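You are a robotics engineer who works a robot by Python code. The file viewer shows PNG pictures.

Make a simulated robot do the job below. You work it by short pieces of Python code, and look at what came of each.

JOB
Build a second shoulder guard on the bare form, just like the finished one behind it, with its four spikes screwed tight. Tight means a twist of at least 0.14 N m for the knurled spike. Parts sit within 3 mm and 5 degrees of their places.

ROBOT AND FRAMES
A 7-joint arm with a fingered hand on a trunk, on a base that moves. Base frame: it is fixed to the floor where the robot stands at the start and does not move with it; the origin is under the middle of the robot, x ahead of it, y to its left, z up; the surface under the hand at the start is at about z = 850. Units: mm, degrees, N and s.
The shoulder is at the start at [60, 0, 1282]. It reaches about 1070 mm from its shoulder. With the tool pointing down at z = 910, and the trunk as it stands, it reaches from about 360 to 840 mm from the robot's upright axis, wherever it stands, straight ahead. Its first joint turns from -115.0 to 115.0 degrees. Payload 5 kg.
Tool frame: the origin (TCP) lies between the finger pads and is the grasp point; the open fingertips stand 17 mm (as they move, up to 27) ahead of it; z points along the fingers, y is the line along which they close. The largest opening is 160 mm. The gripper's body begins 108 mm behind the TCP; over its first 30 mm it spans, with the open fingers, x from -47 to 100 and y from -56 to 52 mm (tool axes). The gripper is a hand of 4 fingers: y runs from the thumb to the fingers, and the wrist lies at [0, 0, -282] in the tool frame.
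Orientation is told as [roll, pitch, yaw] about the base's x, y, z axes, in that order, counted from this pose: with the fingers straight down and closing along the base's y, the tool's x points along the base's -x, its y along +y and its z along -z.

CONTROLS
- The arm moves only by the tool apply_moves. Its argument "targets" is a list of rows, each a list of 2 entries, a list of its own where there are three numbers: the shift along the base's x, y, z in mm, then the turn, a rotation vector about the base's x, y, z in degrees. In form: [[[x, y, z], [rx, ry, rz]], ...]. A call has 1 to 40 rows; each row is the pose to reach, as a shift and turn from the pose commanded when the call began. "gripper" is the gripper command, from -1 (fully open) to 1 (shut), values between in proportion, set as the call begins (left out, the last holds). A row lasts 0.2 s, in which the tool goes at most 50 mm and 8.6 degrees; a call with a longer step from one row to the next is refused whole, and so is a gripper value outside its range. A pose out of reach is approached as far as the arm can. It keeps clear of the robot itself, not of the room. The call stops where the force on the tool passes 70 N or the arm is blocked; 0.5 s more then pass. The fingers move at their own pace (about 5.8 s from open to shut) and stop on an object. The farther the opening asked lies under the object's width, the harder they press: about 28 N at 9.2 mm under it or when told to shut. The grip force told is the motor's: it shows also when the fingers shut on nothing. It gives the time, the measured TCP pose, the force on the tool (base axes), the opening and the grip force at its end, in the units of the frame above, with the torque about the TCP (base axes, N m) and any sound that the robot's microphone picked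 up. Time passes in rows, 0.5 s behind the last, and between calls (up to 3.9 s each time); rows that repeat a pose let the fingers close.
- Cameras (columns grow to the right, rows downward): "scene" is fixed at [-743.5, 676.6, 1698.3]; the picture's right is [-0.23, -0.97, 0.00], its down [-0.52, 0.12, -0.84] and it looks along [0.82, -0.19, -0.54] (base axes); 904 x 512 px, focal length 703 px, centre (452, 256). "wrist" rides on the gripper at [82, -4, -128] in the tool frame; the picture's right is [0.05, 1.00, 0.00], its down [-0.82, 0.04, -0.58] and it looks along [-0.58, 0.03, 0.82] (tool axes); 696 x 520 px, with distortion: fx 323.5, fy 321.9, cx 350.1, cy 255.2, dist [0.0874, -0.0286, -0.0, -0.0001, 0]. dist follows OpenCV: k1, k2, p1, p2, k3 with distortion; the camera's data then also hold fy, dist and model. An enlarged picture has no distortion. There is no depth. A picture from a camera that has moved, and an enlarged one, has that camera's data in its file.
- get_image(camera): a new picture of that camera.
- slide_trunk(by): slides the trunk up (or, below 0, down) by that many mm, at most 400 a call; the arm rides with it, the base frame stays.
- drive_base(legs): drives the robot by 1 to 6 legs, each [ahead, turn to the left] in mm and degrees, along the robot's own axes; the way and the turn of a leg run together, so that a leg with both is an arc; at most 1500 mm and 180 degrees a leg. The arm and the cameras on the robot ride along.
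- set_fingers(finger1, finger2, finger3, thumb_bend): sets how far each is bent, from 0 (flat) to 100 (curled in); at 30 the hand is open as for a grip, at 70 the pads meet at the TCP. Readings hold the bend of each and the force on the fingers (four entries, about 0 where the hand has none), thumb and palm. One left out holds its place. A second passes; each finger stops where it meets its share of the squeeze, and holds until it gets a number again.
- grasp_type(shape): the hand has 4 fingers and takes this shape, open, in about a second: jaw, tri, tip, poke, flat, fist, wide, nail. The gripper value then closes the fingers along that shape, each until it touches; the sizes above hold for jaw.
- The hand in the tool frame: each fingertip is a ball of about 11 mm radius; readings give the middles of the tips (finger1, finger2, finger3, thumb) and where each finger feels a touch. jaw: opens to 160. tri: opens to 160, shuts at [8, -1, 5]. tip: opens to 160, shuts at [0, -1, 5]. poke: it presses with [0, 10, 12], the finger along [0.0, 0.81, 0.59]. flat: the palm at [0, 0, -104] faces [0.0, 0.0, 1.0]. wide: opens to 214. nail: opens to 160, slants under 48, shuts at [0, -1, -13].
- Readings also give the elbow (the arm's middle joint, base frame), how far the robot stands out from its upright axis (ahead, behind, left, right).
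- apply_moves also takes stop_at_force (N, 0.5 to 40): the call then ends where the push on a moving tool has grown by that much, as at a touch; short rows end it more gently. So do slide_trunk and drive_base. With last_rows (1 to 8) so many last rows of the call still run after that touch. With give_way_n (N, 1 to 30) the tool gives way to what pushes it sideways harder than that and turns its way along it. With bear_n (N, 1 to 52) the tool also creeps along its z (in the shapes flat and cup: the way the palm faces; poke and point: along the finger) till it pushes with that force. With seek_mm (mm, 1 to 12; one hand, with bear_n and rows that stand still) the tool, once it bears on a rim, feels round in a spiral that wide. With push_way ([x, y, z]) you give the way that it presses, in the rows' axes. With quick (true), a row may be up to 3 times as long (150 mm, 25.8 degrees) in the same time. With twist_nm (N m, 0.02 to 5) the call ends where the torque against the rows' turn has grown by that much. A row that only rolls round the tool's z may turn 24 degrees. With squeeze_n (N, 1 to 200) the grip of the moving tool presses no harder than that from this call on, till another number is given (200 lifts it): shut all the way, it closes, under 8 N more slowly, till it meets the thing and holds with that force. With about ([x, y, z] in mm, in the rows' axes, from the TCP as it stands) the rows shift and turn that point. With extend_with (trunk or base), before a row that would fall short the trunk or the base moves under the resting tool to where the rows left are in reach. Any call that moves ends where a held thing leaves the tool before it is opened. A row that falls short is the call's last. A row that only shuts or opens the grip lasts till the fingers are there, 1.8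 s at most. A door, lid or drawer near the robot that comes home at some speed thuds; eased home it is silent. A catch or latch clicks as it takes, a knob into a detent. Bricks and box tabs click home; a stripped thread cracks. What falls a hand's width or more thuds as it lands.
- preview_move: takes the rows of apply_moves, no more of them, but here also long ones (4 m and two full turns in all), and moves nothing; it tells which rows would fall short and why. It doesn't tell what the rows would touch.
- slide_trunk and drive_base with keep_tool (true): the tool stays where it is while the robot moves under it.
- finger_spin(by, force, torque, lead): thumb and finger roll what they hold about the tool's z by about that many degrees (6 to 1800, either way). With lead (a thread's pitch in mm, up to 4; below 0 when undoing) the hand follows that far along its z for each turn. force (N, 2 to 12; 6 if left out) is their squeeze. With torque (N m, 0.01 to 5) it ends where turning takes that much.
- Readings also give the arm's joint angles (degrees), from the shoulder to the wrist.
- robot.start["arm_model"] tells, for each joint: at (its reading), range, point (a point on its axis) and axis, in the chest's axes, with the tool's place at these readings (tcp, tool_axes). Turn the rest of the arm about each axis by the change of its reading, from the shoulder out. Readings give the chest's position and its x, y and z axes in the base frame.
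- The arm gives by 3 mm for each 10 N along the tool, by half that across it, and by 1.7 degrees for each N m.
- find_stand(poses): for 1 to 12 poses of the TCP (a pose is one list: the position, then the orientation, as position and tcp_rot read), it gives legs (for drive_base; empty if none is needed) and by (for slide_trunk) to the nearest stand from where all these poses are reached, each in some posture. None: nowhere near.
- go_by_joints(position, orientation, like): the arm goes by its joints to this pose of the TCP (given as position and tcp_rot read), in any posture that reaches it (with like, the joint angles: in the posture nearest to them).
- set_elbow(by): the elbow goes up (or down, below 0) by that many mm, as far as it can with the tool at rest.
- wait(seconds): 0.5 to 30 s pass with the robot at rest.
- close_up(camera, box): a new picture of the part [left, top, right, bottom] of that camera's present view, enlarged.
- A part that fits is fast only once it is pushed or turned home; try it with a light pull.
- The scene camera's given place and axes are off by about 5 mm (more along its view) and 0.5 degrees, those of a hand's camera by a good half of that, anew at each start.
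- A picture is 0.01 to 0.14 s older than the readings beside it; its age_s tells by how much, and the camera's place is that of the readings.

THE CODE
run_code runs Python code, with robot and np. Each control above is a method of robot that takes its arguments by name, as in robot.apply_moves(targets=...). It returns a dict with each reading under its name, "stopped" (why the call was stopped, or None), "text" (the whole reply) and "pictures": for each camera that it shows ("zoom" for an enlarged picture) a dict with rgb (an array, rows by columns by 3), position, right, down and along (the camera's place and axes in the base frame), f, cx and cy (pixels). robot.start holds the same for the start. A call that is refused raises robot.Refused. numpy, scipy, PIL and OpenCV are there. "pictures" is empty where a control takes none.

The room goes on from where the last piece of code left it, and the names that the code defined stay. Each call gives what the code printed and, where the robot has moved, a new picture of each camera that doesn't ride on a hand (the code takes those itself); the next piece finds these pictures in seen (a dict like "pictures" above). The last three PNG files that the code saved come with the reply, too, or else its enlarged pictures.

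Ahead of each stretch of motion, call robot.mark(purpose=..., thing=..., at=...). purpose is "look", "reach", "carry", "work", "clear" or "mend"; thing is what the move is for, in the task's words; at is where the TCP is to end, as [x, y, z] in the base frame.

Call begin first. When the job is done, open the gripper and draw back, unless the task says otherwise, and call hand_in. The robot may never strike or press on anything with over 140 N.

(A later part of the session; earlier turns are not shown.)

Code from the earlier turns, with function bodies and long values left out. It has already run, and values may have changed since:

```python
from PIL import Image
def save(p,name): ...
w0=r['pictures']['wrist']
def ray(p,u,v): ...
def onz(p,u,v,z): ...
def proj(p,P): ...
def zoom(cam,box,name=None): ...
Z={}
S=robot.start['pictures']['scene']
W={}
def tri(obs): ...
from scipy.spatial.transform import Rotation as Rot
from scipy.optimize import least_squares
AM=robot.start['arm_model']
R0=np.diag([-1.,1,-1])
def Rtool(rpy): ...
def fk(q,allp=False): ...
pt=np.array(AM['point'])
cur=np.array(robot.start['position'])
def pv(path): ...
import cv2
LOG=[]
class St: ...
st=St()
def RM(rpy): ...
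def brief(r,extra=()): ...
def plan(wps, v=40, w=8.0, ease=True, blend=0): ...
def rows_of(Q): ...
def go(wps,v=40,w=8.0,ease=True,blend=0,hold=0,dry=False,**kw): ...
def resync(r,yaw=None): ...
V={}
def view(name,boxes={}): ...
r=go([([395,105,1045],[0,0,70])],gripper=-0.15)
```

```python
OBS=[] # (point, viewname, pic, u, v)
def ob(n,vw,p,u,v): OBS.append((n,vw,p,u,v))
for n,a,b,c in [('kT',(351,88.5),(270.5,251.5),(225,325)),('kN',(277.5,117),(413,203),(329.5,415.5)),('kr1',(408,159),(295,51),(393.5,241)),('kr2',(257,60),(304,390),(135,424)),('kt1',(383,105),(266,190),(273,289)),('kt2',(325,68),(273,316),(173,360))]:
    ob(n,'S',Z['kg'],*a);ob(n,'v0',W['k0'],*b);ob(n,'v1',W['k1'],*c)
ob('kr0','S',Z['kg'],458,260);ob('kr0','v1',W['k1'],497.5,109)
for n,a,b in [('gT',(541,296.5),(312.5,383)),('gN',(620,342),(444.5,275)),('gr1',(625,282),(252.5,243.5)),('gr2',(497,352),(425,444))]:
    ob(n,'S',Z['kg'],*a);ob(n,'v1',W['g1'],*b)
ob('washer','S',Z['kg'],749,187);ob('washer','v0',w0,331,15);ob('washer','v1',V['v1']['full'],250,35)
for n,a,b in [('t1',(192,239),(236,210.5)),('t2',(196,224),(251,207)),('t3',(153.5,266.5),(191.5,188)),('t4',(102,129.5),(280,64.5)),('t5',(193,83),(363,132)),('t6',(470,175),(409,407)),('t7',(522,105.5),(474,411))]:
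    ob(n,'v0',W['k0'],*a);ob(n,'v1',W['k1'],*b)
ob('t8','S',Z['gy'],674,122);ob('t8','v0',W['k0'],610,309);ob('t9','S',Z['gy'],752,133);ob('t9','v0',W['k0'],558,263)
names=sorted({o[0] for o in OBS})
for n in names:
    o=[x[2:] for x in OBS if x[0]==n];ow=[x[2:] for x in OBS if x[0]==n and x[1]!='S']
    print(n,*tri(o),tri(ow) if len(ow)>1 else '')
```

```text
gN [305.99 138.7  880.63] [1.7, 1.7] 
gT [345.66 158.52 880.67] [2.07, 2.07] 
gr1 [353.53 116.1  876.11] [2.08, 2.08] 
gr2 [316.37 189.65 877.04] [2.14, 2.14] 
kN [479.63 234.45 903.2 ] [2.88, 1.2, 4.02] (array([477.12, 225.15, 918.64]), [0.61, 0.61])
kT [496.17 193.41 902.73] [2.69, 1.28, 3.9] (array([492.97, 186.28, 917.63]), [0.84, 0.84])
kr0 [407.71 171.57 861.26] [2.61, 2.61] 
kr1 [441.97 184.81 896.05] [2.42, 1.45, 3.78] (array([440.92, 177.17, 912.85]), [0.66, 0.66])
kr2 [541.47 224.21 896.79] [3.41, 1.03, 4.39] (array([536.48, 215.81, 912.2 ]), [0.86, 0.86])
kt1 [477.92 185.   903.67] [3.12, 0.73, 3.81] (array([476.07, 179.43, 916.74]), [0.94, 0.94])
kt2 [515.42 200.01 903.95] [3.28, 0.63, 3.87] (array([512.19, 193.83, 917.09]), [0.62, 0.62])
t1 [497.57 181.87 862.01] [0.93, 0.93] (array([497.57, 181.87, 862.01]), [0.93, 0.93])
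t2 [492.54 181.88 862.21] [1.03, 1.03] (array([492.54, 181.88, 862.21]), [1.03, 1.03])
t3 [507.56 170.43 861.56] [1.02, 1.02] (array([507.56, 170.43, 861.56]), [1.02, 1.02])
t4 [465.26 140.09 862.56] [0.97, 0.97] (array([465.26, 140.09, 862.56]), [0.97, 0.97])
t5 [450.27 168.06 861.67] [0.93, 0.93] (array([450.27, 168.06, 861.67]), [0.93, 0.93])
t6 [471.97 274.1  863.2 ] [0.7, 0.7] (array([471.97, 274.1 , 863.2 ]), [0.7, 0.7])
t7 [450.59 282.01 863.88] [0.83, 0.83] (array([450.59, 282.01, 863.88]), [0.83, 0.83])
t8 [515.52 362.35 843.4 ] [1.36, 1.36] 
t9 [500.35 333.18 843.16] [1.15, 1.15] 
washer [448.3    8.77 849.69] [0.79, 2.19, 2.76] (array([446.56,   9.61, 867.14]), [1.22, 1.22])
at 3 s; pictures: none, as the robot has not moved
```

```python
def camR(p): 
    M=np.c_[p['right'],p['down'],p['along']];U,_,Vt=np.linalg.svd(M);return U@Vt
def normxy(p,u,v):
    if p.get('dist') is not None:
        K=np.array([[p['f'],0,p['cx']],[0,p['fy'],p['cy']],[0,0,1]])
        return cv2.undistortPoints(np.array([[[u,v]]],float),K,np.array(p['dist']))[0,0]
    return np.array([(u-p['cx'])/p['f'],(v-p['cy'])/p.get('fy',p['f'])])
CAL=dict(w=np.zeros(6),s=np.zeros(6),v={});PTS={}
def rv(x): return Rot.from_rotvec(x,degrees=True).as_matrix()
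def pose_of(vw,cal=None):
    cal=cal or CAL
    p=S if vw=='S' else V[vw]['full'];R=camR(p);o=np.array(p['position'],float)
    c=cal['s'] if vw=='S' else cal['w']
    o=o+R@c[:3];R=R@rv(c[3:])
    if vw in cal['v']: d=cal['v'][vw];o=o+d[:3];R=rv(d[3:])@R
    return o,R
def fix(p,vw):
    o,R=pose_of(vw);q=dict(p);q.update(position=o,right=R[:,0],down=R[:,1],along=R[:,2]);return q
EXTRA=[]
def BA(verbose=True,sp=0.6,sr=0.08):
    names=sorted({o[0] for o in OBS if sum(x[0]==o[0] for x in OBS)>1});views=sorted({o[1] for o in OBS}-{'S'})
    O=[(names.index(n),vw,normxy(p,u,v),max(0.8/p['f'],0.0003)) for n,vw,p,u,v in OBS if n in names]
    X0=np.array([PTS[n] if n in PTS else tri([(fix(x[2],x[1]),x[3],x[4]) for x in OBS if x[0]==n])[0] for n in names])
    nv=len(views)
    G={vw:(np.array([o[0] for o in O if o[1]==vw]),np.array([o[2] for o in O if o[1]==vw]),np.array([o[3] for o in O if o[1]==vw])) for vw in views+['S']}
    def un(x): return dict(w=x[:6],s=x[6:12],v={v:x[12+6*i:18+6*i] for i,v in enumerate(views)}),x[12+6*nv:].reshape(-1,3)
    def res(x,det=False):
        cal,X=un(x);out=[];D={}
        for vw,(idx,xy,sg) in G.items():
            if len(idx)==0: continue
            o,R=pose_of(vw,cal);c=(X[idx]-o)@R;e=(c[:,:2]/c[:,2:]-xy)/sg[:,None];out.append(e.ravel());D[vw]=e
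        if det: return D
        out+=[cal['w'][:3]/3,cal['w'][3:]/0.3,cal['s'][:3]/np.array([5,5,10]),cal['s'][3:]/0.5]
        for v in views: k=V[v].get('loose',1);out+=[cal['v'][v][:3]/sp/k,cal['v'][v][3:]/sr/k]
        P=dict(zip(names,X))
        tz=np.array([P[n][2] for n in names if n[0]=='t']);out.append((tz-tz.mean())/0.2)
        for f in EXTRA: out.append(np.atleast_1d(f(P,cal)))
        return np.concatenate(out)
    x0=np.r_[CAL['w'],CAL['s'],np.concatenate([CAL['v'].get(v,np.zeros(6)) for v in views]),X0.ravel()]
    s=least_squares(res,x0,loss='soft_l1',f_scale=2.0)
    cal,X=un(s.x);CAL.update(cal);PTS.update(zip(names,X))
    sd=np.sqrt(np.diag(np.linalg.pinv(s.jac.T@s.jac)));sc,sX=un(sd)
    print('cost',round(s.cost,1),'n',len(s.fun),'w',cal['w'],'+-',sc['w'],'\ns',cal['s'],'+-',sc['s'])
    for v in views[-6:]: print(v,cal['v'][v])
    D=res(s.x,True)
    for vw in D:
        for i,e in zip(G[vw][0],D[vw]):
            if np.abs(e).max()>3: print('outlier',vw,names[i],e)
    print('table',np.mean([PTS[n][2] for n in names if n[0]=='t']))
    for n,x,e in zip(names,X,sX):
        if verbose is True and n[0]!='t' or (isinstance(verbose,(list,tuple)) and n in verbose): print(n,x,e)
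EXTRA.append(lambda P,c:[(P['kT'][2]-P['kN'][2])/0.2,(P['gT'][2]-P['gN'][2])/0.2])
BA()
```

```text
cost 8.7 n 133 w [1.46 0.24 0.39 0.15 0.16 0.15] +- [1.09 1.87 2.49 0.13 0.18 0.19] 
s [ 0.36 -0.59  0.08  0.22 -0.02  0.03] +- [4.3  4.57 8.72 0.2  0.17 0.2 ]
v0 [ 0.04  0.02  0.01  0.01 -0.01 -0.02]
v1 [-0.05 -0.01 -0.02 -0.02  0.01  0.02]
table 850.3290740356044
gN [305.78 137.98 887.03] [1.37 1.43 3.62]
gT [344.86 157.63 887.03] [1.28 1.5  3.62]
gr1 [352.5  115.85 883.19] [1.19 1.32 3.71]
gr2 [316.08 188.51 882.95] [1.44 1.65 3.62]
kN [478.12 233.64 908.4 ] [1.4  1.92 3.71]
kT [494.21 192.82 908.38] [1.34 1.71 3.72]
kr0 [405.9  170.7  867.92] [1.23 1.58 3.82]
kr1 [440.68 184.3  901.97] [1.23 1.64 3.71]
kr2 [539.22 223.52 902.16] [1.57 1.94 3.83]
kt1 [476.36 184.74 909.15] [1.3  1.68 3.73]
kt2 [513.39 199.57 909.31] [1.42 1.78 3.77]
washer [445.92  10.9  858.2 ] [1.12 1.07 4.15]
at 3 s; pictures: none, as the robot has not moved
```

```python
st.p=st.p+np.array([1.5,-1.0,-0.7])   # the first reading was noisy
r=go([([325.3,147.8,945],[0,0,116.7])])
view('v2')
W['g2']=zoom('wrist',[230,80,470,260],'a.png')
```

```text
cmd [325.3 147.8 945. ] [  0.    0.  116.7]
stopped None; time 5.4; position [325.1, 148.0, 945.6]; tcp_rot [0.1, 0.0, 116.5]; force [0.5, -0.6, 1.0]; moment [-0.01, -0.01, 0.03]; finger_gap 91.3; finger_force 0.0; bend [47.0, 47.0, 47.0, 47.0]; finger forces [0.0, 0.0, 0.1, 0.0, 0.0, 0.1]; fingertips [[29.7, 55.7, 5.6], [-0.4, 56.0, 6.2], [-29.4, 55.4, 5.8], [-0.1, -58.6, 4.1]]; joint angles [-19.7, 27.9, 9.6, 145.0, -32.9, 10.1, -150.8]; chest position [0.1, -0.0, 1287.0]; 
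+ joints allow a turn about the tool's z of [360.0, -50.0]
at 5 s; pictures: scene, v2.png, a.png
```

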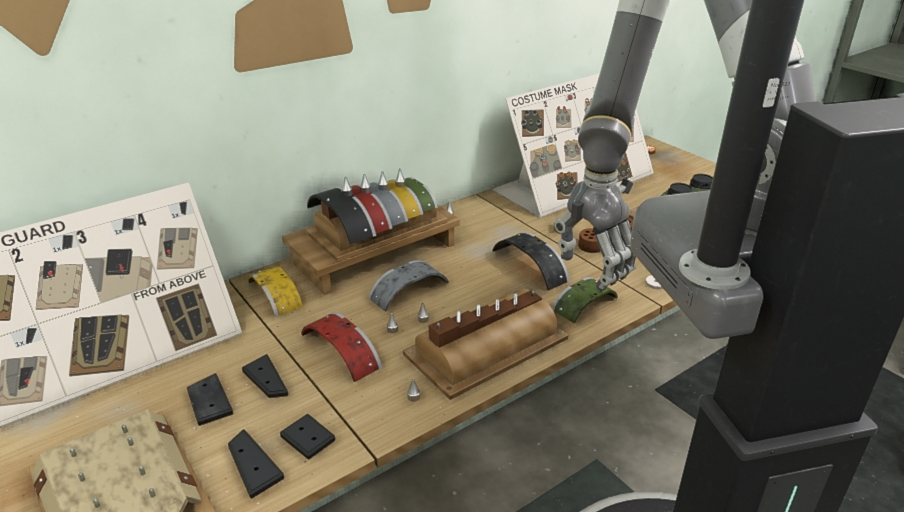

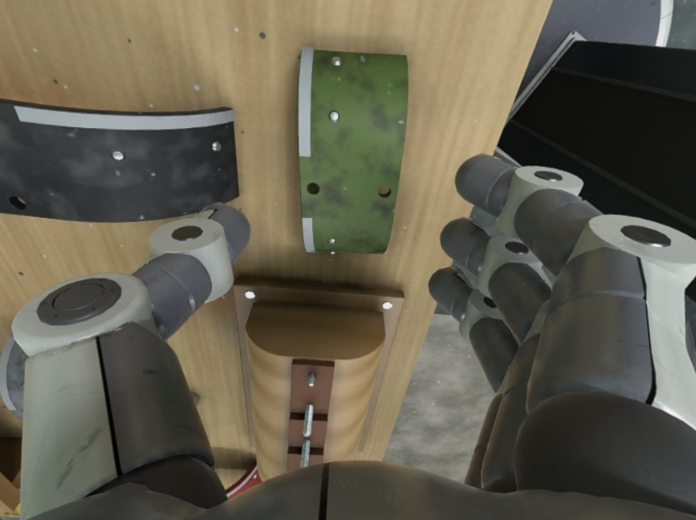

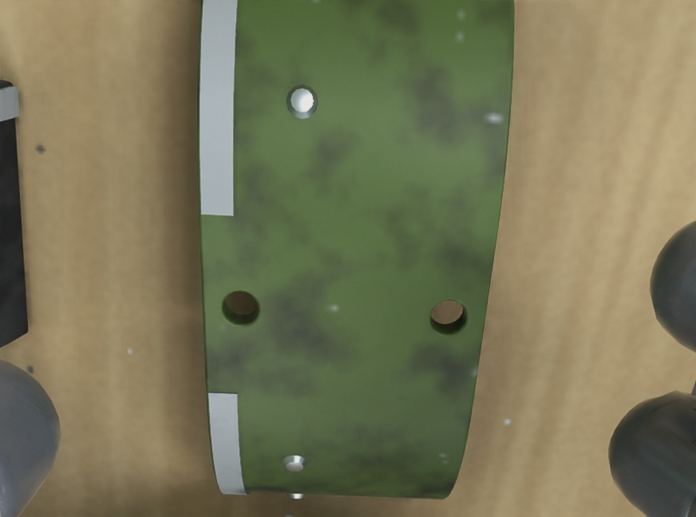

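```python
W['k2']=zoom('wrist',[0,10,290,230],'a.png')
W['f2']=zoom('wrist',[235,350,395,470],'b.png')
Z['fl']=zoom('scene',[480,280,560,325],'c.png')
```

```text
at 5 s; pictures: a.png, b.png, c.png
```

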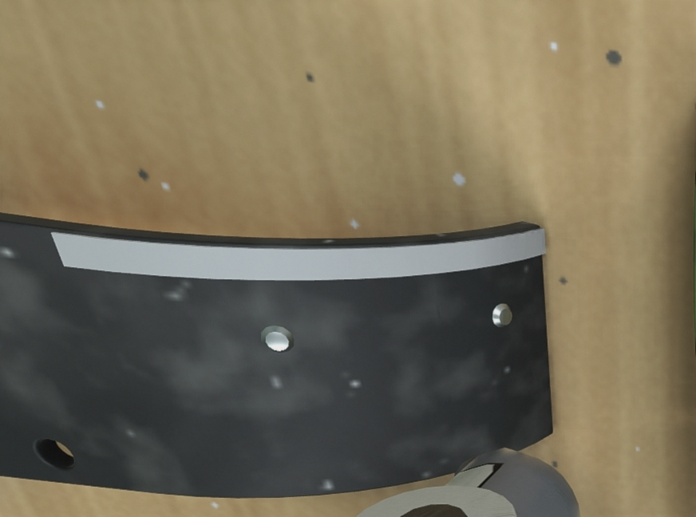

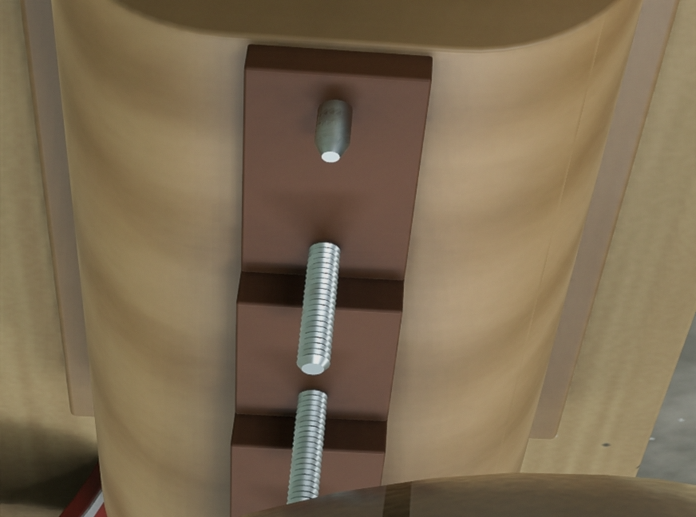

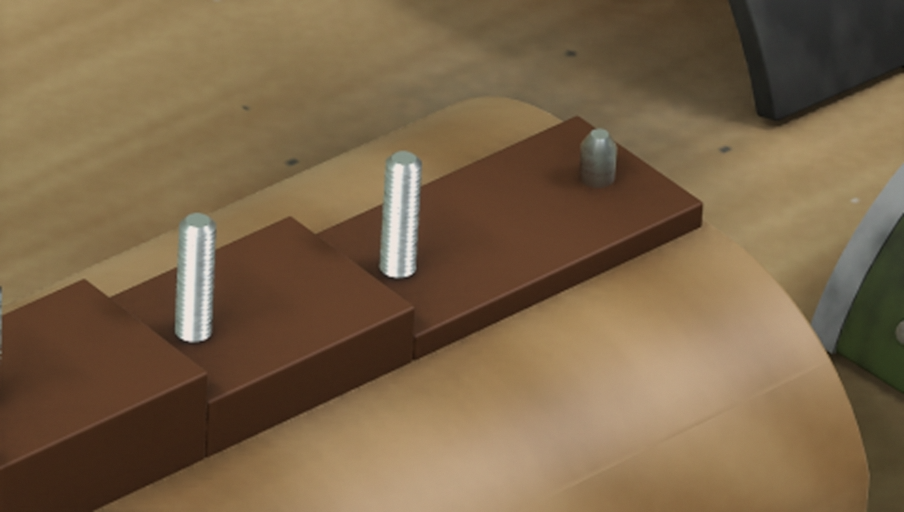

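```python
for n,a in dict(gT=(241,307.5),gN=(449,316.5),gr1=(302,101.5),gr2=(294.5,464)).items(): ob(n,'v2',W['g2'],*a)
for n,a in dict(kN=(54.5,453.5),kr1=(277,339.5),kr0=(503,315),kt1=(64,266),t1=(143,174.5),t2=(165,186),t3=(100,104.5),t4=(310,77),t5=(354.5,224),t10=(459,179),t11=(563,280.5),t12=(613.5,57.5),t13=(553.5,46.5),t14=(555,464),t6=(214.5,505)).items(): ob(n,'v2',W['k2'],*a)
ob('t10','v1',W['k1'],402,43.5);ob('t11','v1',W['k1'],514.5,47);ob('t14','v1',W['k1'],610.5,187);ob('t12','v1',W['g1'],58.5,231.5);ob('t13','v1',W['g1'],22,261)
ob('t14','S',Z['fl'],724.5,149.5)
ob('gt1','v1',W['g1'],265.5,338.5);ob('gt1','v2',W['g2'],233,215.5);ob('gt2','v1',W['g1'],352,434);ob('gt2','v2',W['g2'],237.5,394)
for n,a,b in [('pinL',(600,133),(330.5,156.5)),('s1',(403.5,157.5),(313,369)),('c0f',(577,116.5),(245,67)),('c0n',(702.5,203.5),(432.5,78.5)),('c1f',(290,217),(236.5,302)),('c1n',(413,308),(403,311)),('c2f',(84,280),(231,445)),('c2n',(206,374),(385.5,452))]:
    ob(n,'S',Z['fl'],*a);ob(n,'v2',W['f2'],*b)
EXTRA.append(lambda P,c:[(P[f'c{i}f'][2]-P[f'c{i}n'][2])/0.2 for i in range(3)])
BA()
print(np.linalg.norm(PTS['gT']-PTS['gN']),np.linalg.norm(PTS['kT']-PTS['kN']),np.linalg.norm((PTS['pinL']-PTS['s1'])[:2]),np.linalg.norm(PTS['c0f']-PTS['c0n']))
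g2=fix(W['g2'],'v2');zg=PTS['gT'][2]
print(np.linalg.norm(onz(g2,204,305.5,zg)-PTS['gT']),np.linalg.norm(onz(g2,485.5,318,zg)-PTS['gN']),np.linalg.norm(onz(g2,222,307,zg)-onz(g2,260,308,zg)))
```

```text
cost 15.4 n 237 w [1.15 0.06 0.24 0.12 0.13 0.17] +- [0.69 1.71 2.33 0.1  0.15 0.17] 
s [ 1.25 -0.36 -0.65  0.23 -0.05  0.08] +- [4.17 3.73 6.48 0.14 0.16 0.17]
v0 [ 0.12 -0.02  0.04  0.   -0.01 -0.04]
v1 [-0.25 -0.04 -0.16 -0.04  0.02 -0.  ]
v2 [0.13 0.07 0.11 0.01 0.02 0.04]
table 849.8719903800771
c0f [301.86 276.08 921.22] [1.19 1.33 2.97]
c0n [272.66 263.46 921.19] [1.24 1.31 2.97]
c1f [276.98 334.88 927.44] [1.42 1.56 2.95]
c1n [247.63 322.46 927.41] [1.48 1.54 2.95]
c2f [259.7  375.35 933.68] [1.59 1.72 2.95]
c2n [230.5  362.94 933.63] [1.65 1.7  2.94]
gN [305.83 137.72 886.56] [0.86 0.86 3.1 ]
gT [345.02 157.4  886.56] [0.81 0.91 3.1 ]
gr1 [352.62 115.76 882.66] [0.72 0.78 3.17]
gr2 [316.17 188.57 882.72] [0.94 1.03 3.09]
gt1 [355.02 139.9  888.51] [0.8  1.91 5.63]
gt2 [337.14 175.17 888.79] [1.52 4.86 9.4 ]
kN [478.49 233.35 908.06] [1.03 1.23 3.13]
kT [494.49 192.51 908.03] [0.97 1.09 3.13]
kr0 [405.97 170.38 867.35] [0.82 0.98 3.22]
kr1 [440.85 184.14 901.43] [0.86 1.02 3.13]
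kr2 [539.61 223.25 901.72] [1.18 1.29 3.21]
kt1 [476.6  184.52 908.76] [0.94 1.06 3.14]
kt2 [513.72 199.28 908.88] [1.05 1.17 3.18]
pinL [283.61 278.7  930.75] [1.25 1.36 2.95]
s1 [266.32 319.22 944.2 ] [1.41 1.52 2.93]
washer [446.05  10.52 857.6 ] [0.83 0.74 3.44]
43.85522292987636 43.8633725139793 44.06489467940662 31.812604831886834
7.757945676365507 7.796376588335452 7.971540917504708
at 5 s; pictures: none, as the robot has not moved
```

```python
def rect(p,O,ex,ey,xr,yr,sc=6,grid=10):
    xs=np.arange(xr[0],xr[1],1/sc);ys=np.arange(yr[1],yr[0],-1/sc)
    X,Y=np.meshgrid(xs,ys);P=np.array(O)+X[...,None]*np.array(ex)+Y[...,None]*np.array(ey)
    uv=proj(p,P.reshape(-1,3)).reshape(X.shape+(2,)).astype(np.float32)
    im=cv2.remap(np.ascontiguousarray(p['rgb']),uv[...,0],uv[...,1],cv2.INTER_CUBIC)
    if grid:
        ov=im.copy()
        for x in np.arange(np.ceil(xr[0]/grid)*grid,xr[1],grid):
            c=int(round((x-xr[0])*sc));cv2.line(ov,(c,0),(c,im.shape[0]),(255,255,0) if x==0 else (255,255,255),1)
        for y in np.arange(np.ceil(yr[0]/grid)*grid,yr[1],grid):
            c=int(round((yr[1]-y)*sc));cv2.line(ov,(0,c),(im.shape[1],c),(255,255,0) if y==0 else (255,255,255),1)
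        im=cv2.addWeighted(im,.65,ov,.35,0)
    return im
ez=np.array([0,0,1.])
def frame(T,N):
    ey=(N-T);ey[2]=0;ey/=np.linalg.norm(ey);return (T+N)/2,np.cross(ey,ez),ey,np.degrees(np.arctan2(-ey[0],ey[1]))
kg=fix(Z['kg'],'S');ims=[]
for c in 'gk':
    C,ex,ey,yaw=frame(PTS[c+'T'],PTS[c+'N']);print(C,yaw)
    im=rect(kg,C+29.8*ey,ex,ez,(-105,105),(-62,8),sc=6)
    ims.append(np.clip(255*(im/255.)**0.6,0,255).astype(np.uint8))
Image.fromarray(np.vstack(ims)).save('a.png')
Z['h2']=zoom('scene',[540,200,660,320],'b.png')
# fingertip balls over the wrist picture
def tool_of(vw):
    p=V[vw]['full'];Rc=camR(p);R=Rc@RCT.T;return np.array(p['position'])-R@PCT,R
RCT=camR(dict(right=[0.0524,0.9986,0],down=[-0.8161,0.0427,-0.5765],along=[-0.5756,0.0302,0.8171]));PCT=np.array([82,-4.3,-128])
for k in V: 
    t,R=tool_of(k);print(k,t,Rot.from_matrix(R@R0).as_euler('xyz',degrees=True),V[k]['r']['position'],V[k]['r']['tcp_rot'])
def balls(im,p,vw,tips):
    t,R=tool_of(vw)
    for f in tips:
        c=t+R@np.array(f);d=c-p['position'];L=np.linalg.norm(d);d/=L;a=np.cross(d,[1,0,0]);a/=np.linalg.norm(a);b=np.cross(d,a)
        th=np.linspace(0,2*np.pi,60);pts=proj(p,c+11*(np.cos(th)[:,None]*a+np.sin(th)[:,None]*b))
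        cv2.polylines(im,[np.round(pts).astype(np.int32)],True,(255,255,0),1)
    return im
p=fix(zoom('wrist',[170,100,550,350]),'v2')
Image.fromarray(balls(p['rgb'].copy(),p,'v2',r['fingertips'])).save('c.png')
```

```text
[325.43 147.56 886.56] 116.67185291460729
[486.49 212.93 908.05] 21.3910257417677
v0 [ 531.2    30.88 1130.  ] [-0.01 -0.   -0.  ] [529.1, 31.0, 1130.7] [-0.1, 0.0, 0.0]
v1 [ 396.4   102.26 1042.99] [ 0.22  0.02 69.81] [396.3, 102.0, 1042.8] [0.2, 0.2, 69.8]
v2 [326.24 148.25 944.78] [ -0.04  -0.06 116.46] [325.1, 148.0, 945.6] [0.1, 0.0, 116.5]
at 5 s; pictures: a.png, b.png, c.png
```

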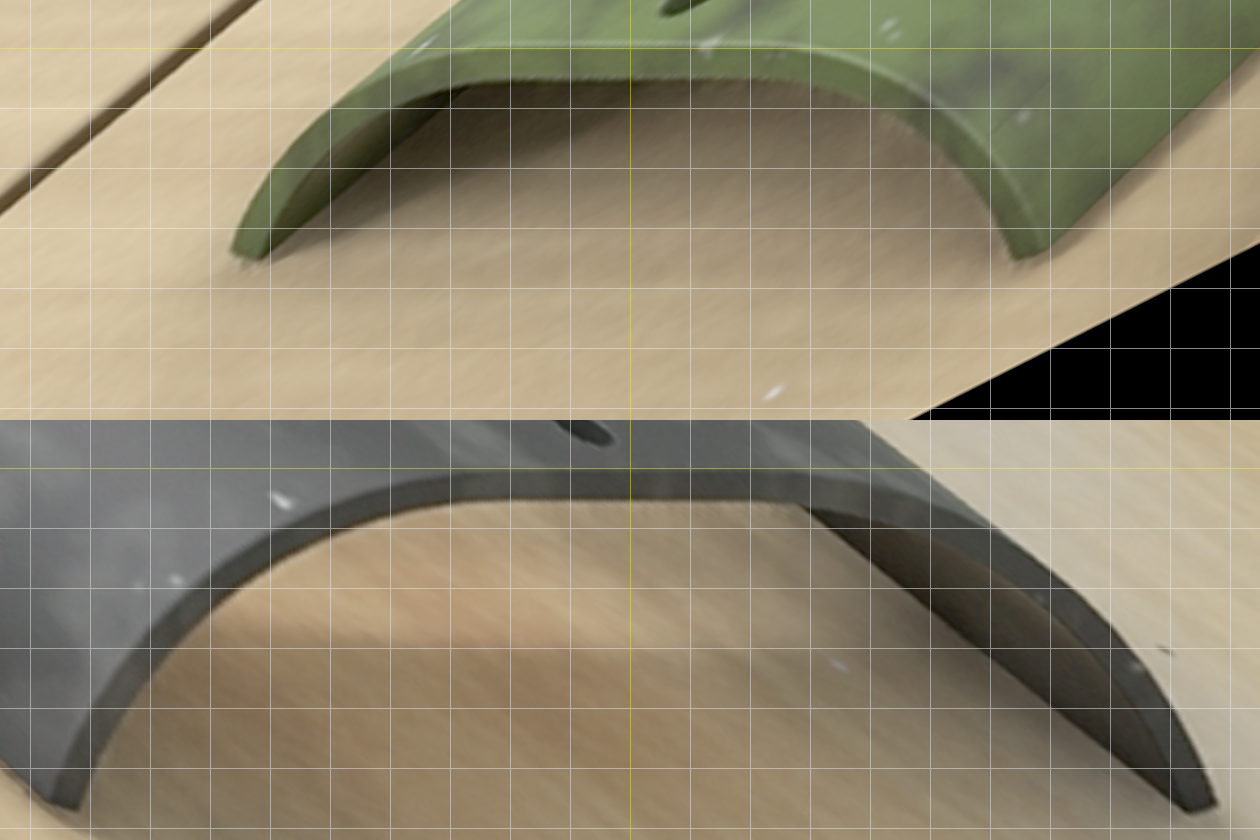

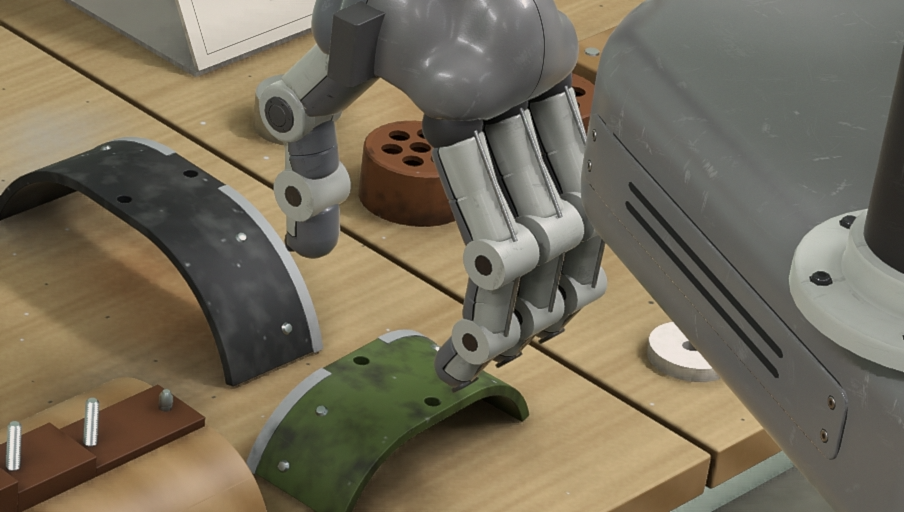

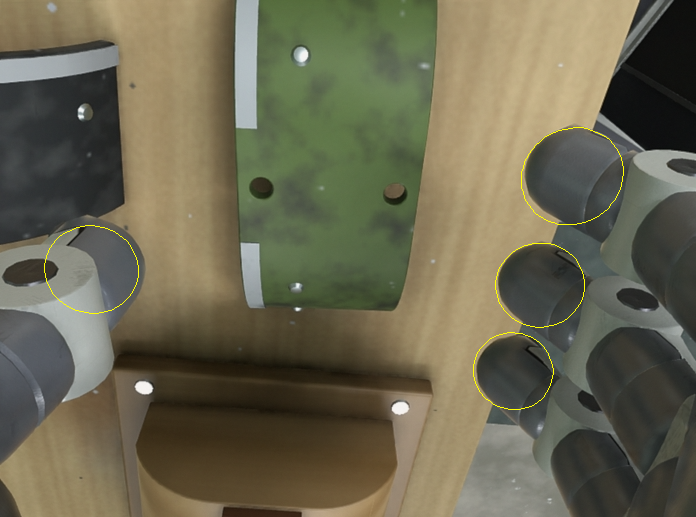

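```python
r=go([([324.8,147.2,890.6],[0,0,116.8])],v=25,squeeze_n=12)
view('v3')
W['g3']=zoom('wrist',[230,160,470,340],'a.png')
```

```text
cmd [324.8 147.2 890.6] [  0.    0.  116.8]
stopped None; time 7.3; position [324.9, 148.7, 890.1]; tcp_rot [0.1, 0.0, 116.9]; force [-0.4, 0.6, -0.6]; moment [0.03, 0.01, -0.02]; finger_gap 91.3; finger_force 0.1; bend [47.0, 47.0, 47.0, 47.0]; finger forces [0.0, 0.1, 0.0, 0.0, 0.0, 0.1]; fingertips [[29.7, 55.7, 5.6], [-0.4, 56.0, 6.2], [-29.4, 55.4, 5.8], [-0.1, -58.6, 4.1]]; joint angles [-30.3, 38.5, -1.0, 142.6, -32.7, -1.4, -144.0]; chest position [0.2, -0.0, 1287.0]; 
+ joints allow a turn about the tool's z of [360.0, -90.0]
at 7 s; pictures: scene, v3.png, a.png
```

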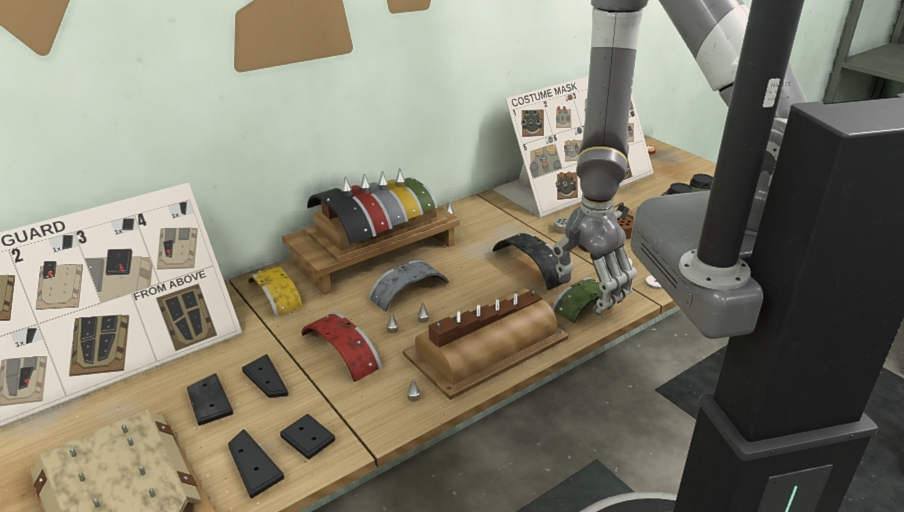

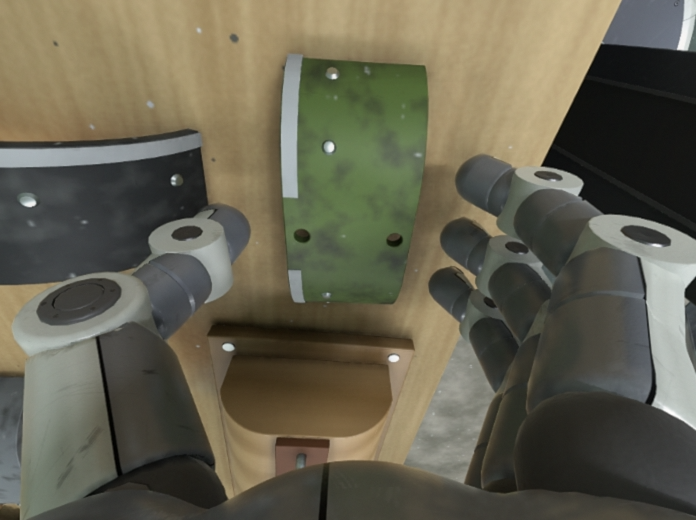

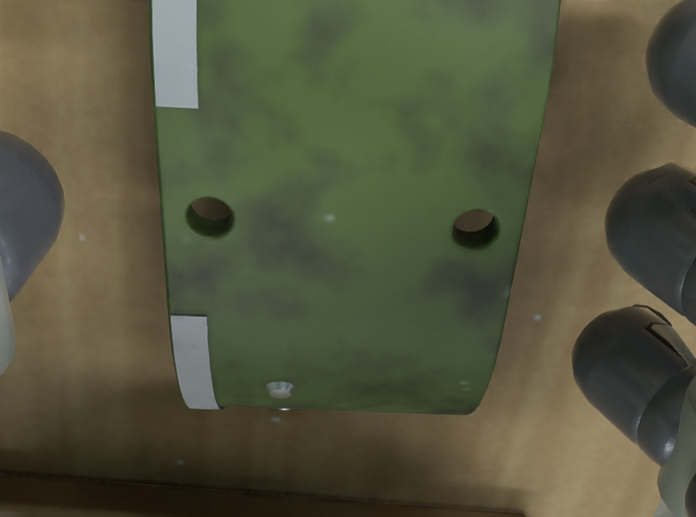

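```python
from scipy import ndimage as ndi
DBG=[]
def circ(p,C,rad=4.0,search=1.5,n=ez,arc=None,rtol=0.25):
    # fit a circle lying in the plane through C (normal n); returns pixel of its centre
    n=np.array(n,float);a=np.array(p['right'])-n*(n@np.array(p['right']));a/=np.linalg.norm(a);b=np.cross(n,a)
    if b@np.array(p['down'])>0: b=-b
    sc=16;h=rad+search+2.5
    im=rect(p,C,a,b,(-h,h),(-h,h),sc,0);f=np.log(im.astype(float)+12)
    gx=ndi.gaussian_filter(f,(2,2,0),order=(0,1,0));gy=ndi.gaussian_filter(f,(2,2,0),order=(1,0,0))
    th=np.radians(np.arange(0,360,4) if arc is None else np.arange(*arc,3));cs,sn=np.cos(th),-np.sin(th)
    def score(x,y,r_):
        x,y,r_=np.broadcast_arrays(x,y,r_)
        u=(h+x[...,None]+r_[...,None]*cs)*sc;v=(h-y[...,None]+r_[...,None]*sn)*sc
        g=np.sqrt(sum((ndi.map_coordinates(gx[...,c],[v,u],order=1)*cs+ndi.map_coordinates(gy[...,c],[v,u],order=1)*sn)**2 for c in range(3)))
        return np.sqrt(g).mean(-1)
    g=np.arange(-search,search+.01,.12);X,Y,Rr=np.meshgrid(g,g,rad+np.array([-.6,0,.6])*rtol);s=score(X,Y,Rr);i=np.unravel_index(s.argmax(),s.shape);x,y,r_=X[i],Y[i],Rr[i]
    g=np.arange(-.15,.16,.03);X,Y,Rr=np.meshgrid(x+g,y+g,r_+g);s=score(X,Y,Rr);i=np.unravel_index(s.argmax(),s.shape);x,y,r_=X[i],Y[i],Rr[i]
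    d=np.clip(255*(im/255.)**0.7,0,255).astype(np.uint8)
    for t in np.radians(np.arange(0,360,15)): cv2.circle(d,(int(round((h+x+r_*np.cos(t))*sc)),int(round((h-y+r_*np.sin(t))*sc))),1,(255,0,255),-1)
    DBG.append(cv2.resize(d,(240,240)))
    return proj(p,np.array(C)+a*x+b*y)[0],r_
def dbg(name='dbg.png'):
    L=DBG+[np.zeros_like(DBG[0])]*(-len(DBG)%4) if len(DBG)>4 else DBG
    Image.fromarray(np.vstack([np.hstack(L[i:i+4]) for i in range(0,len(L),4)])).save(name);DBG.clear()
def tile(vw,P):
    best=None
    for t in V[vw]['tiles']:
        q=fix(t,vw);u,v=proj(q,P)[0];H,Wd=t['rgb'].shape[:2];m=min(u,Wd-u,v,H-v)
        if best is None or m>best[0]: best=(m,q)
    return best[1]
def unob(n,vw): OBS[:]=[o for o in OBS if not(o[0]==n and o[1]==vw)]
def autoob(n,vw,P=None,p=None,**kw):
    P=PTS[n] if P is None else P
    p=tile(vw,P) if p is None else fix(p,vw);uv,r_=circ(p,P,**kw);unob(n,vw);ob(n,vw,p,*uv);print(n,vw,round(r_,2),onz(p,*uv,P[2])-P)
for vw in ('v1','v2','v3'):
    for n in ('gT','gN'): autoob(n,vw)
for vw in ('v0','v1'):
    for n in ('kT','kN'): autoob(n,vw)
autoob('kN','v2');autoob('pinL','v2',rad=1.5,search=1)
dbg()
def blob(n,vw,rad=3.5):
    P=PTS[n];p=tile(vw,P);sc=10
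    im=rect(p,P,[1,0,0],[0,1,0],(-rad,rad),(-rad,rad),sc,0).astype(float);im=ndi.gaussian_filter(im,(2,2,0))
    d=np.linalg.norm(im-np.median(im.reshape(-1,3),0),axis=2);w=np.clip(d-d.max()*.5,0,None);cy,cx=ndi.center_of_mass(w)
    Q=P+np.array([cx/sc-rad,rad-cy/sc,0]);unob(n,vw);ob(n,vw,p,*proj(p,Q)[0]);print(n,vw,Q-P,round(d.max()))
for n in ('t4','t5','t10','t11','t12','t13'): blob(n,'v3')
BA(['gT','gN','pinL','s1','c0f'])
t,R=tool_of('v3');print(t,[R.T@(PTS[n]-t) for n in ('gT','gN')],np.linalg.norm(PTS['gT']-PTS['gN']))
```

```text
gT v1 3.88 [0.12 0.09 0.  ]
gN v1 3.97 [ 0.12 -0.01  0.  ]
gT v2 3.85 [0.13 0.14 0.  ]
gN v2 3.85 [0.16 0.26 0.  ]
gT v3 3.85 [-0.99  0.58  0.  ]
gN v3 3.88 [-1.08  0.62  0.  ]
kT v0 3.79 [0.24 0.04 0.  ]
kN v0 3.85 [0.03 0.03 0.  ]
kT v1 3.76 [ 0.35 -0.08  0.  ]
kN v1 3.82 [ 0.05 -0.05  0.  ]
kN v2 3.7 [-0.08 -0.11  0.  ]
pinL v2 1.59 [ 0.09 -0.01  0.  ]
t4 v3 [-1.02  0.43  0.  ] 94
t5 v3 [-1.08  0.34  0.  ] 89
t10 v3 [-0.95  0.32  0.  ] 85
t11 v3 [0.49 1.26 0.  ] 83
t12 v3 [-1.02  0.32  0.  ] 105
t13 v3 [-1.02  0.23  0.  ] 114
cost 38.5 n 259 w [ 1.24 -0.02 -0.    0.14  0.15  0.15] +- [0.62 1.69 2.32 0.09 0.14 0.16] 
s [ 1.58  0.06 -0.12  0.24 -0.05  0.03] +- [4.15 3.67 5.5  0.13 0.16 0.17]
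v0 [ 0.11 -0.12  0.03 -0.   -0.01 -0.04]
v1 [-0.38  0.16 -0.12 -0.03  0.03 -0.02]
v2 [-0.18  0.08  0.23  0.04  0.05  0.05]
v3 [ 0.48 -0.1  -0.14 -0.02 -0.04  0.  ]
outlier v1 t11 [-3.62  2.72]
outlier v2 t11 [-4.82  0.09]
outlier v3 t11 [ 5.79 -0.23]
table 850.1828845824158
c0f [301.36 275.92 921.49] [1.1  1.12 2.86]
gN [305.57 137.71 886.88] [0.75 0.74 2.95]
gT [344.72 157.34 886.88] [0.73 0.77 2.95]
pinL [283.17 278.55 931.01] [1.15 1.16 2.85]
s1 [265.76 319.08 944.49] [1.31 1.29 2.84]
[324.82 148.75 889.39] [array([  1.33, -21.64,   2.48]), array([ 1.16, 22.15,  2.53])] 43.79342419322992
at 7 s; pictures: dbg.png
```

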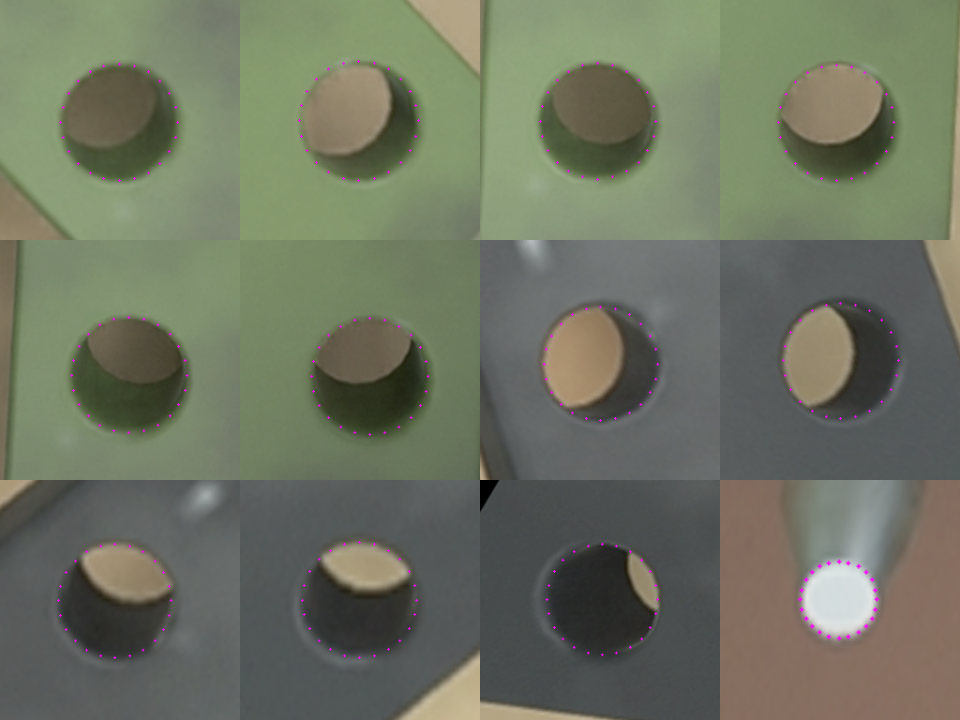

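```python
unob('t11','v3')
EXTRA.append(lambda P,c:[(np.linalg.norm(P['kT']-P['kN'])-44)/0.1,(np.linalg.norm(P['gT']-P['gN'])-44)/0.1])
BA(['gT','gN','pinL','s1','c0f'])
r=robot.set_fingers(finger1=57,finger2=10,finger3=57,thumb_bend=57);st.last=r;brief(r)
view('v4')
Z['h4']=zoom('scene',[540,230,660,330],'b.png')
```

```text
cost 16.4 n 259 w [ 1.17 -0.03  0.    0.12  0.17  0.14] +- [0.61 1.69 2.31 0.09 0.14 0.16] 
s [ 1.11  0.43 -2.68  0.24 -0.06  0.05] +- [4.08 3.65 4.17 0.13 0.16 0.17]
v0 [ 0.13 -0.11  0.09  0.   -0.01 -0.04]
v1 [-0.4   0.11 -0.01 -0.05  0.04 -0.01]
v2 [-0.2   0.14  0.21  0.03  0.05  0.06]
v3 [ 0.5  -0.13 -0.29  0.01 -0.04 -0.  ]
table 849.6574647654006
c0f [301.11 276.44 921.13] [1.06 0.84 2.81]
gN [305.33 137.96 886.33] [0.69 0.64 2.85]
gT [344.63 157.67 886.33] [0.72 0.62 2.85]
pinL [282.88 279.07 930.67] [1.1  0.88 2.8 ]
s1 [265.43 319.67 944.2 ] [1.25 0.98 2.79]
stopped None; time 8.6; position [324.9, 148.6, 890.1]; tcp_rot [0.1, 0.0, 116.9]; force [-0.2, -0.8, 0.3]; moment [0.0, 0.02, 0.0]; finger_gap 71.4; finger_force 2.0; bend [56.0, 35.0, 55.0, 56.0]; finger forces [0.9, 0.0, 0.6, 0.0, 1.3, 0.0]; fingertips [[30.2, 39.2, 6.3], [0.3, 82.2, 2.2], [-30.1, 39.9, 6.4], [-0.2, -42.3, 4.2]]; joint angles [-30.3, 38.5, -1.0, 142.6, -32.7, -1.4, -144.0]; chest position [0.3, -0.1, 1287.0]; 
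+ mean force [0.13, 0.2, 0.01]
+ touch [[30.4, 29.2, 6.7], None, [-29.8, 30.2, 5.8], [0.5, -30.5, 3.9]]
at 9 s; pictures: scene, v4.png, b.png
```

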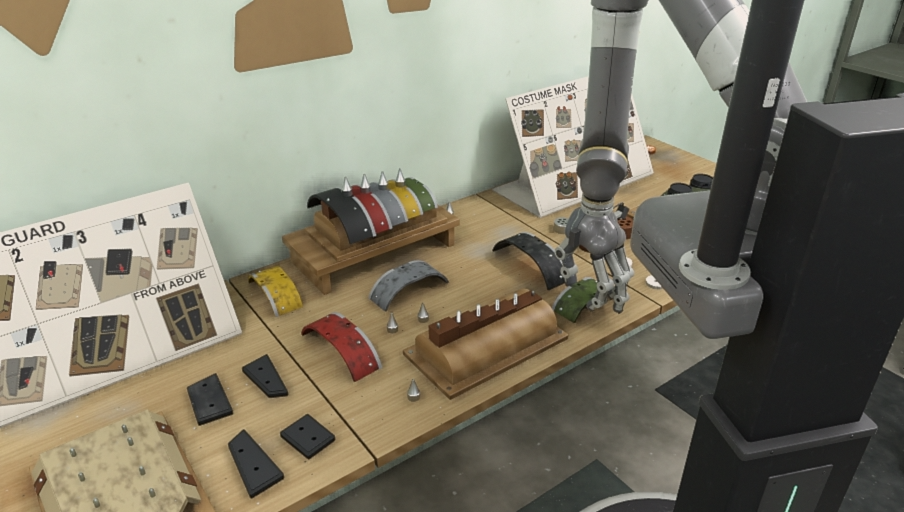

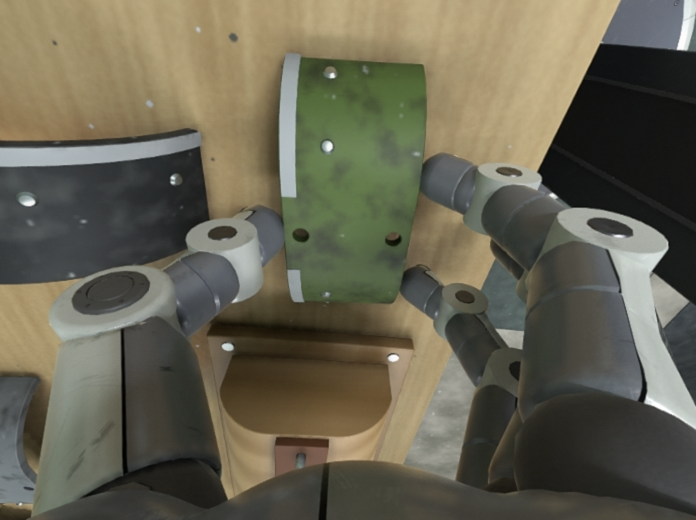

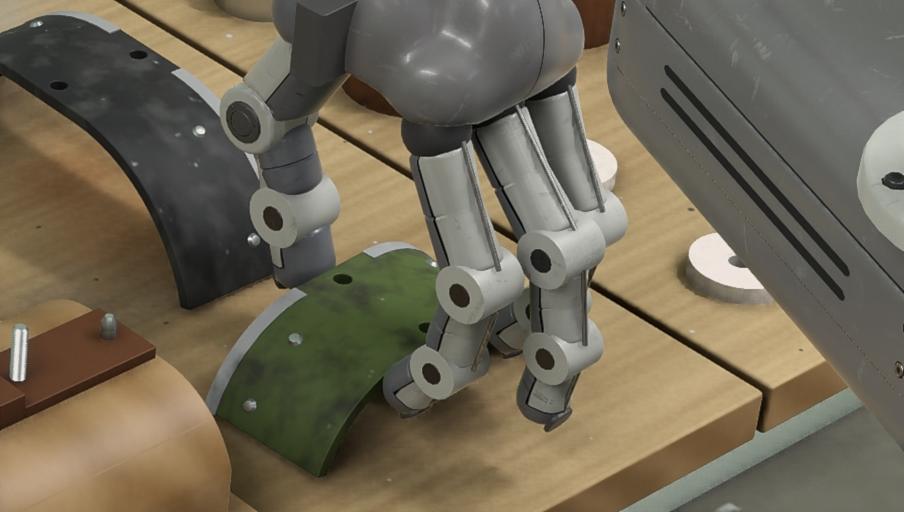

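```python
r=robot.set_fingers(finger1=62,finger2=10,finger3=62,thumb_bend=62);st.last=r;brief(r)
view('v4')
Z['h4']=zoom('scene',[540,230,660,330],'b.png')
```

```text
stopped None; time 9.5; position [324.9, 148.7, 890.6]; tcp_rot [0.1, 0.0, 116.9]; force [0.8, -0.7, 1.3]; moment [0.06, 0.02, 0.01]; finger_gap 69.4; finger_force 6.6; bend [56.0, 31.0, 56.0, 56.0]; finger forces [3.5, 0.1, 3.4, 0.1, 7.4, 0.1]; fingertips [[29.5, 38.7, 7.1], [-0.1, 89.9, 2.3], [-29.6, 38.4, 7.8], [-0.5, -39.6, 4.0]]; joint angles [-30.0, 38.4, -0.8, 142.6, -32.8, -1.2, -144.1]; chest position [0.3, -0.1, 1287.0]; 
+ mean force [0.51, 0.16, 1.1]
+ touch [[30.0, 29.6, 7.0], None, [-30.3, 29.3, 6.9], [-0.3, -30.1, 5.7]]
at 10 s; pictures: scene, v4.png, b.png
```

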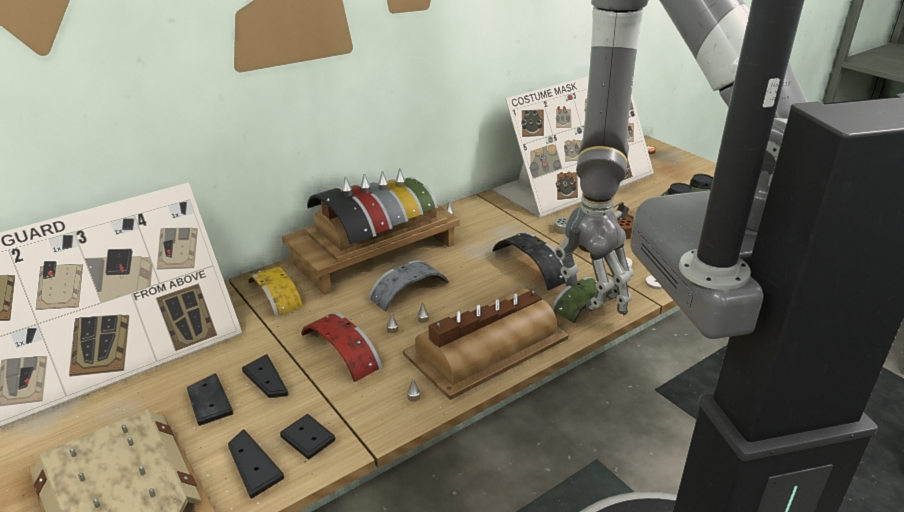

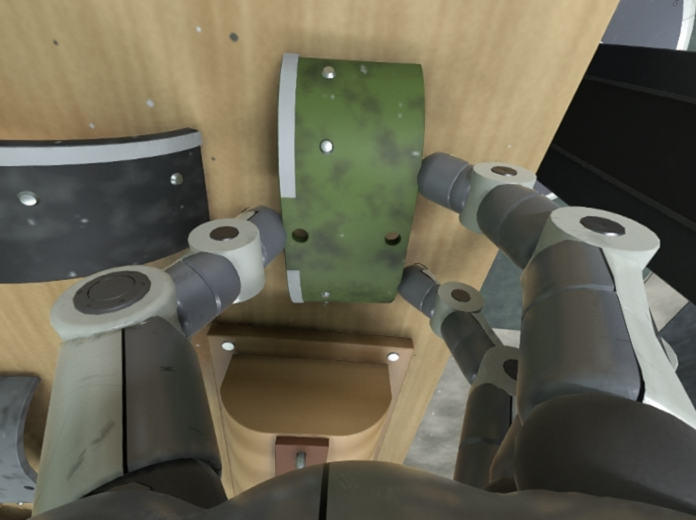

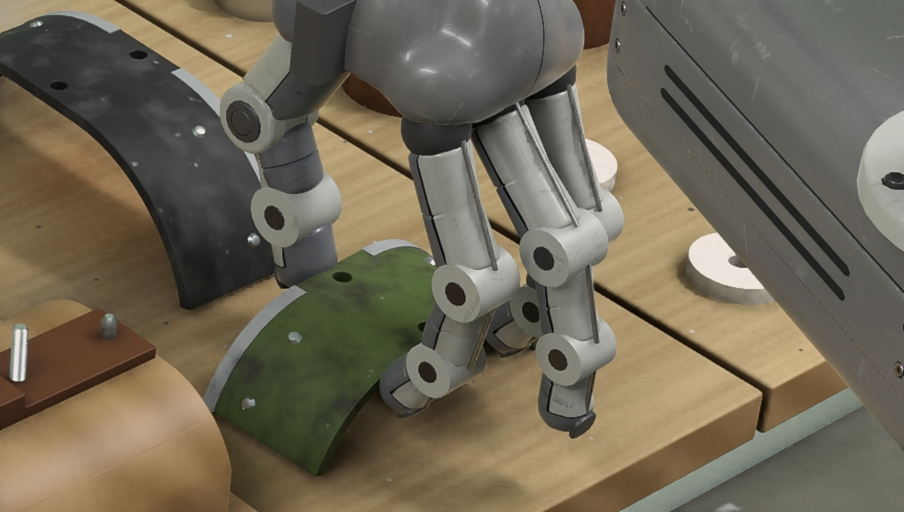

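```python
C,ex,ey,yaw=frame(PTS['pinL'],PTS['s1']);print(C,yaw)
robot.mark(purpose='carry',thing='green plate',at=[274,299,931])
r=go([([324.8,147.2,935],[0,0,116.8]),([308,200,985],[0,0,60]),([274.2,299.4,978],[0,0,23.2])],v=30,w=7,blend=25)
view('v5')
W['g5']=zoom('wrist',[230,140,470,320],'a.png')
Z['h5']=zoom('scene',[450,230,600,340],'b.png')
```

```text
[274.16 299.37 937.44] 23.25700039739919
cmd [274.2 299.4 978. ] [ 0.   0.  23.2]
stopped None; time 13.5; position [273.2, 302.9, 979.0]; tcp_rot [0.0, 0.1, 23.2]; force [0.5, -0.1, 0.3]; moment [0.02, 0.01, -0.03]; finger_gap 69.4; finger_force 6.5; bend [56.0, 30.0, 56.0, 56.0]; finger forces [3.5, 0.0, 3.3, 0.0, 6.7, 0.1]; fingertips [[29.5, 38.7, 7.1], [0.5, 91.6, 1.1], [-30.2, 39.3, 7.5], [-0.5, -39.6, 4.0]]; joint angles [-59.9, 25.7, -5.4, 135.0, 1.1, 22.7, -70.3]; chest position [0.3, -0.0, 1286.7]; 
+ touch [[29.9, 29.9, 7.2], None, [-29.4, 29.7, 6.4], [0.0, -29.8, 5.0]]
+ joints allow a turn about the tool's z of [220.0, -150.0]
at 14 s; pictures: scene, v5.png, a.png, b.png
```

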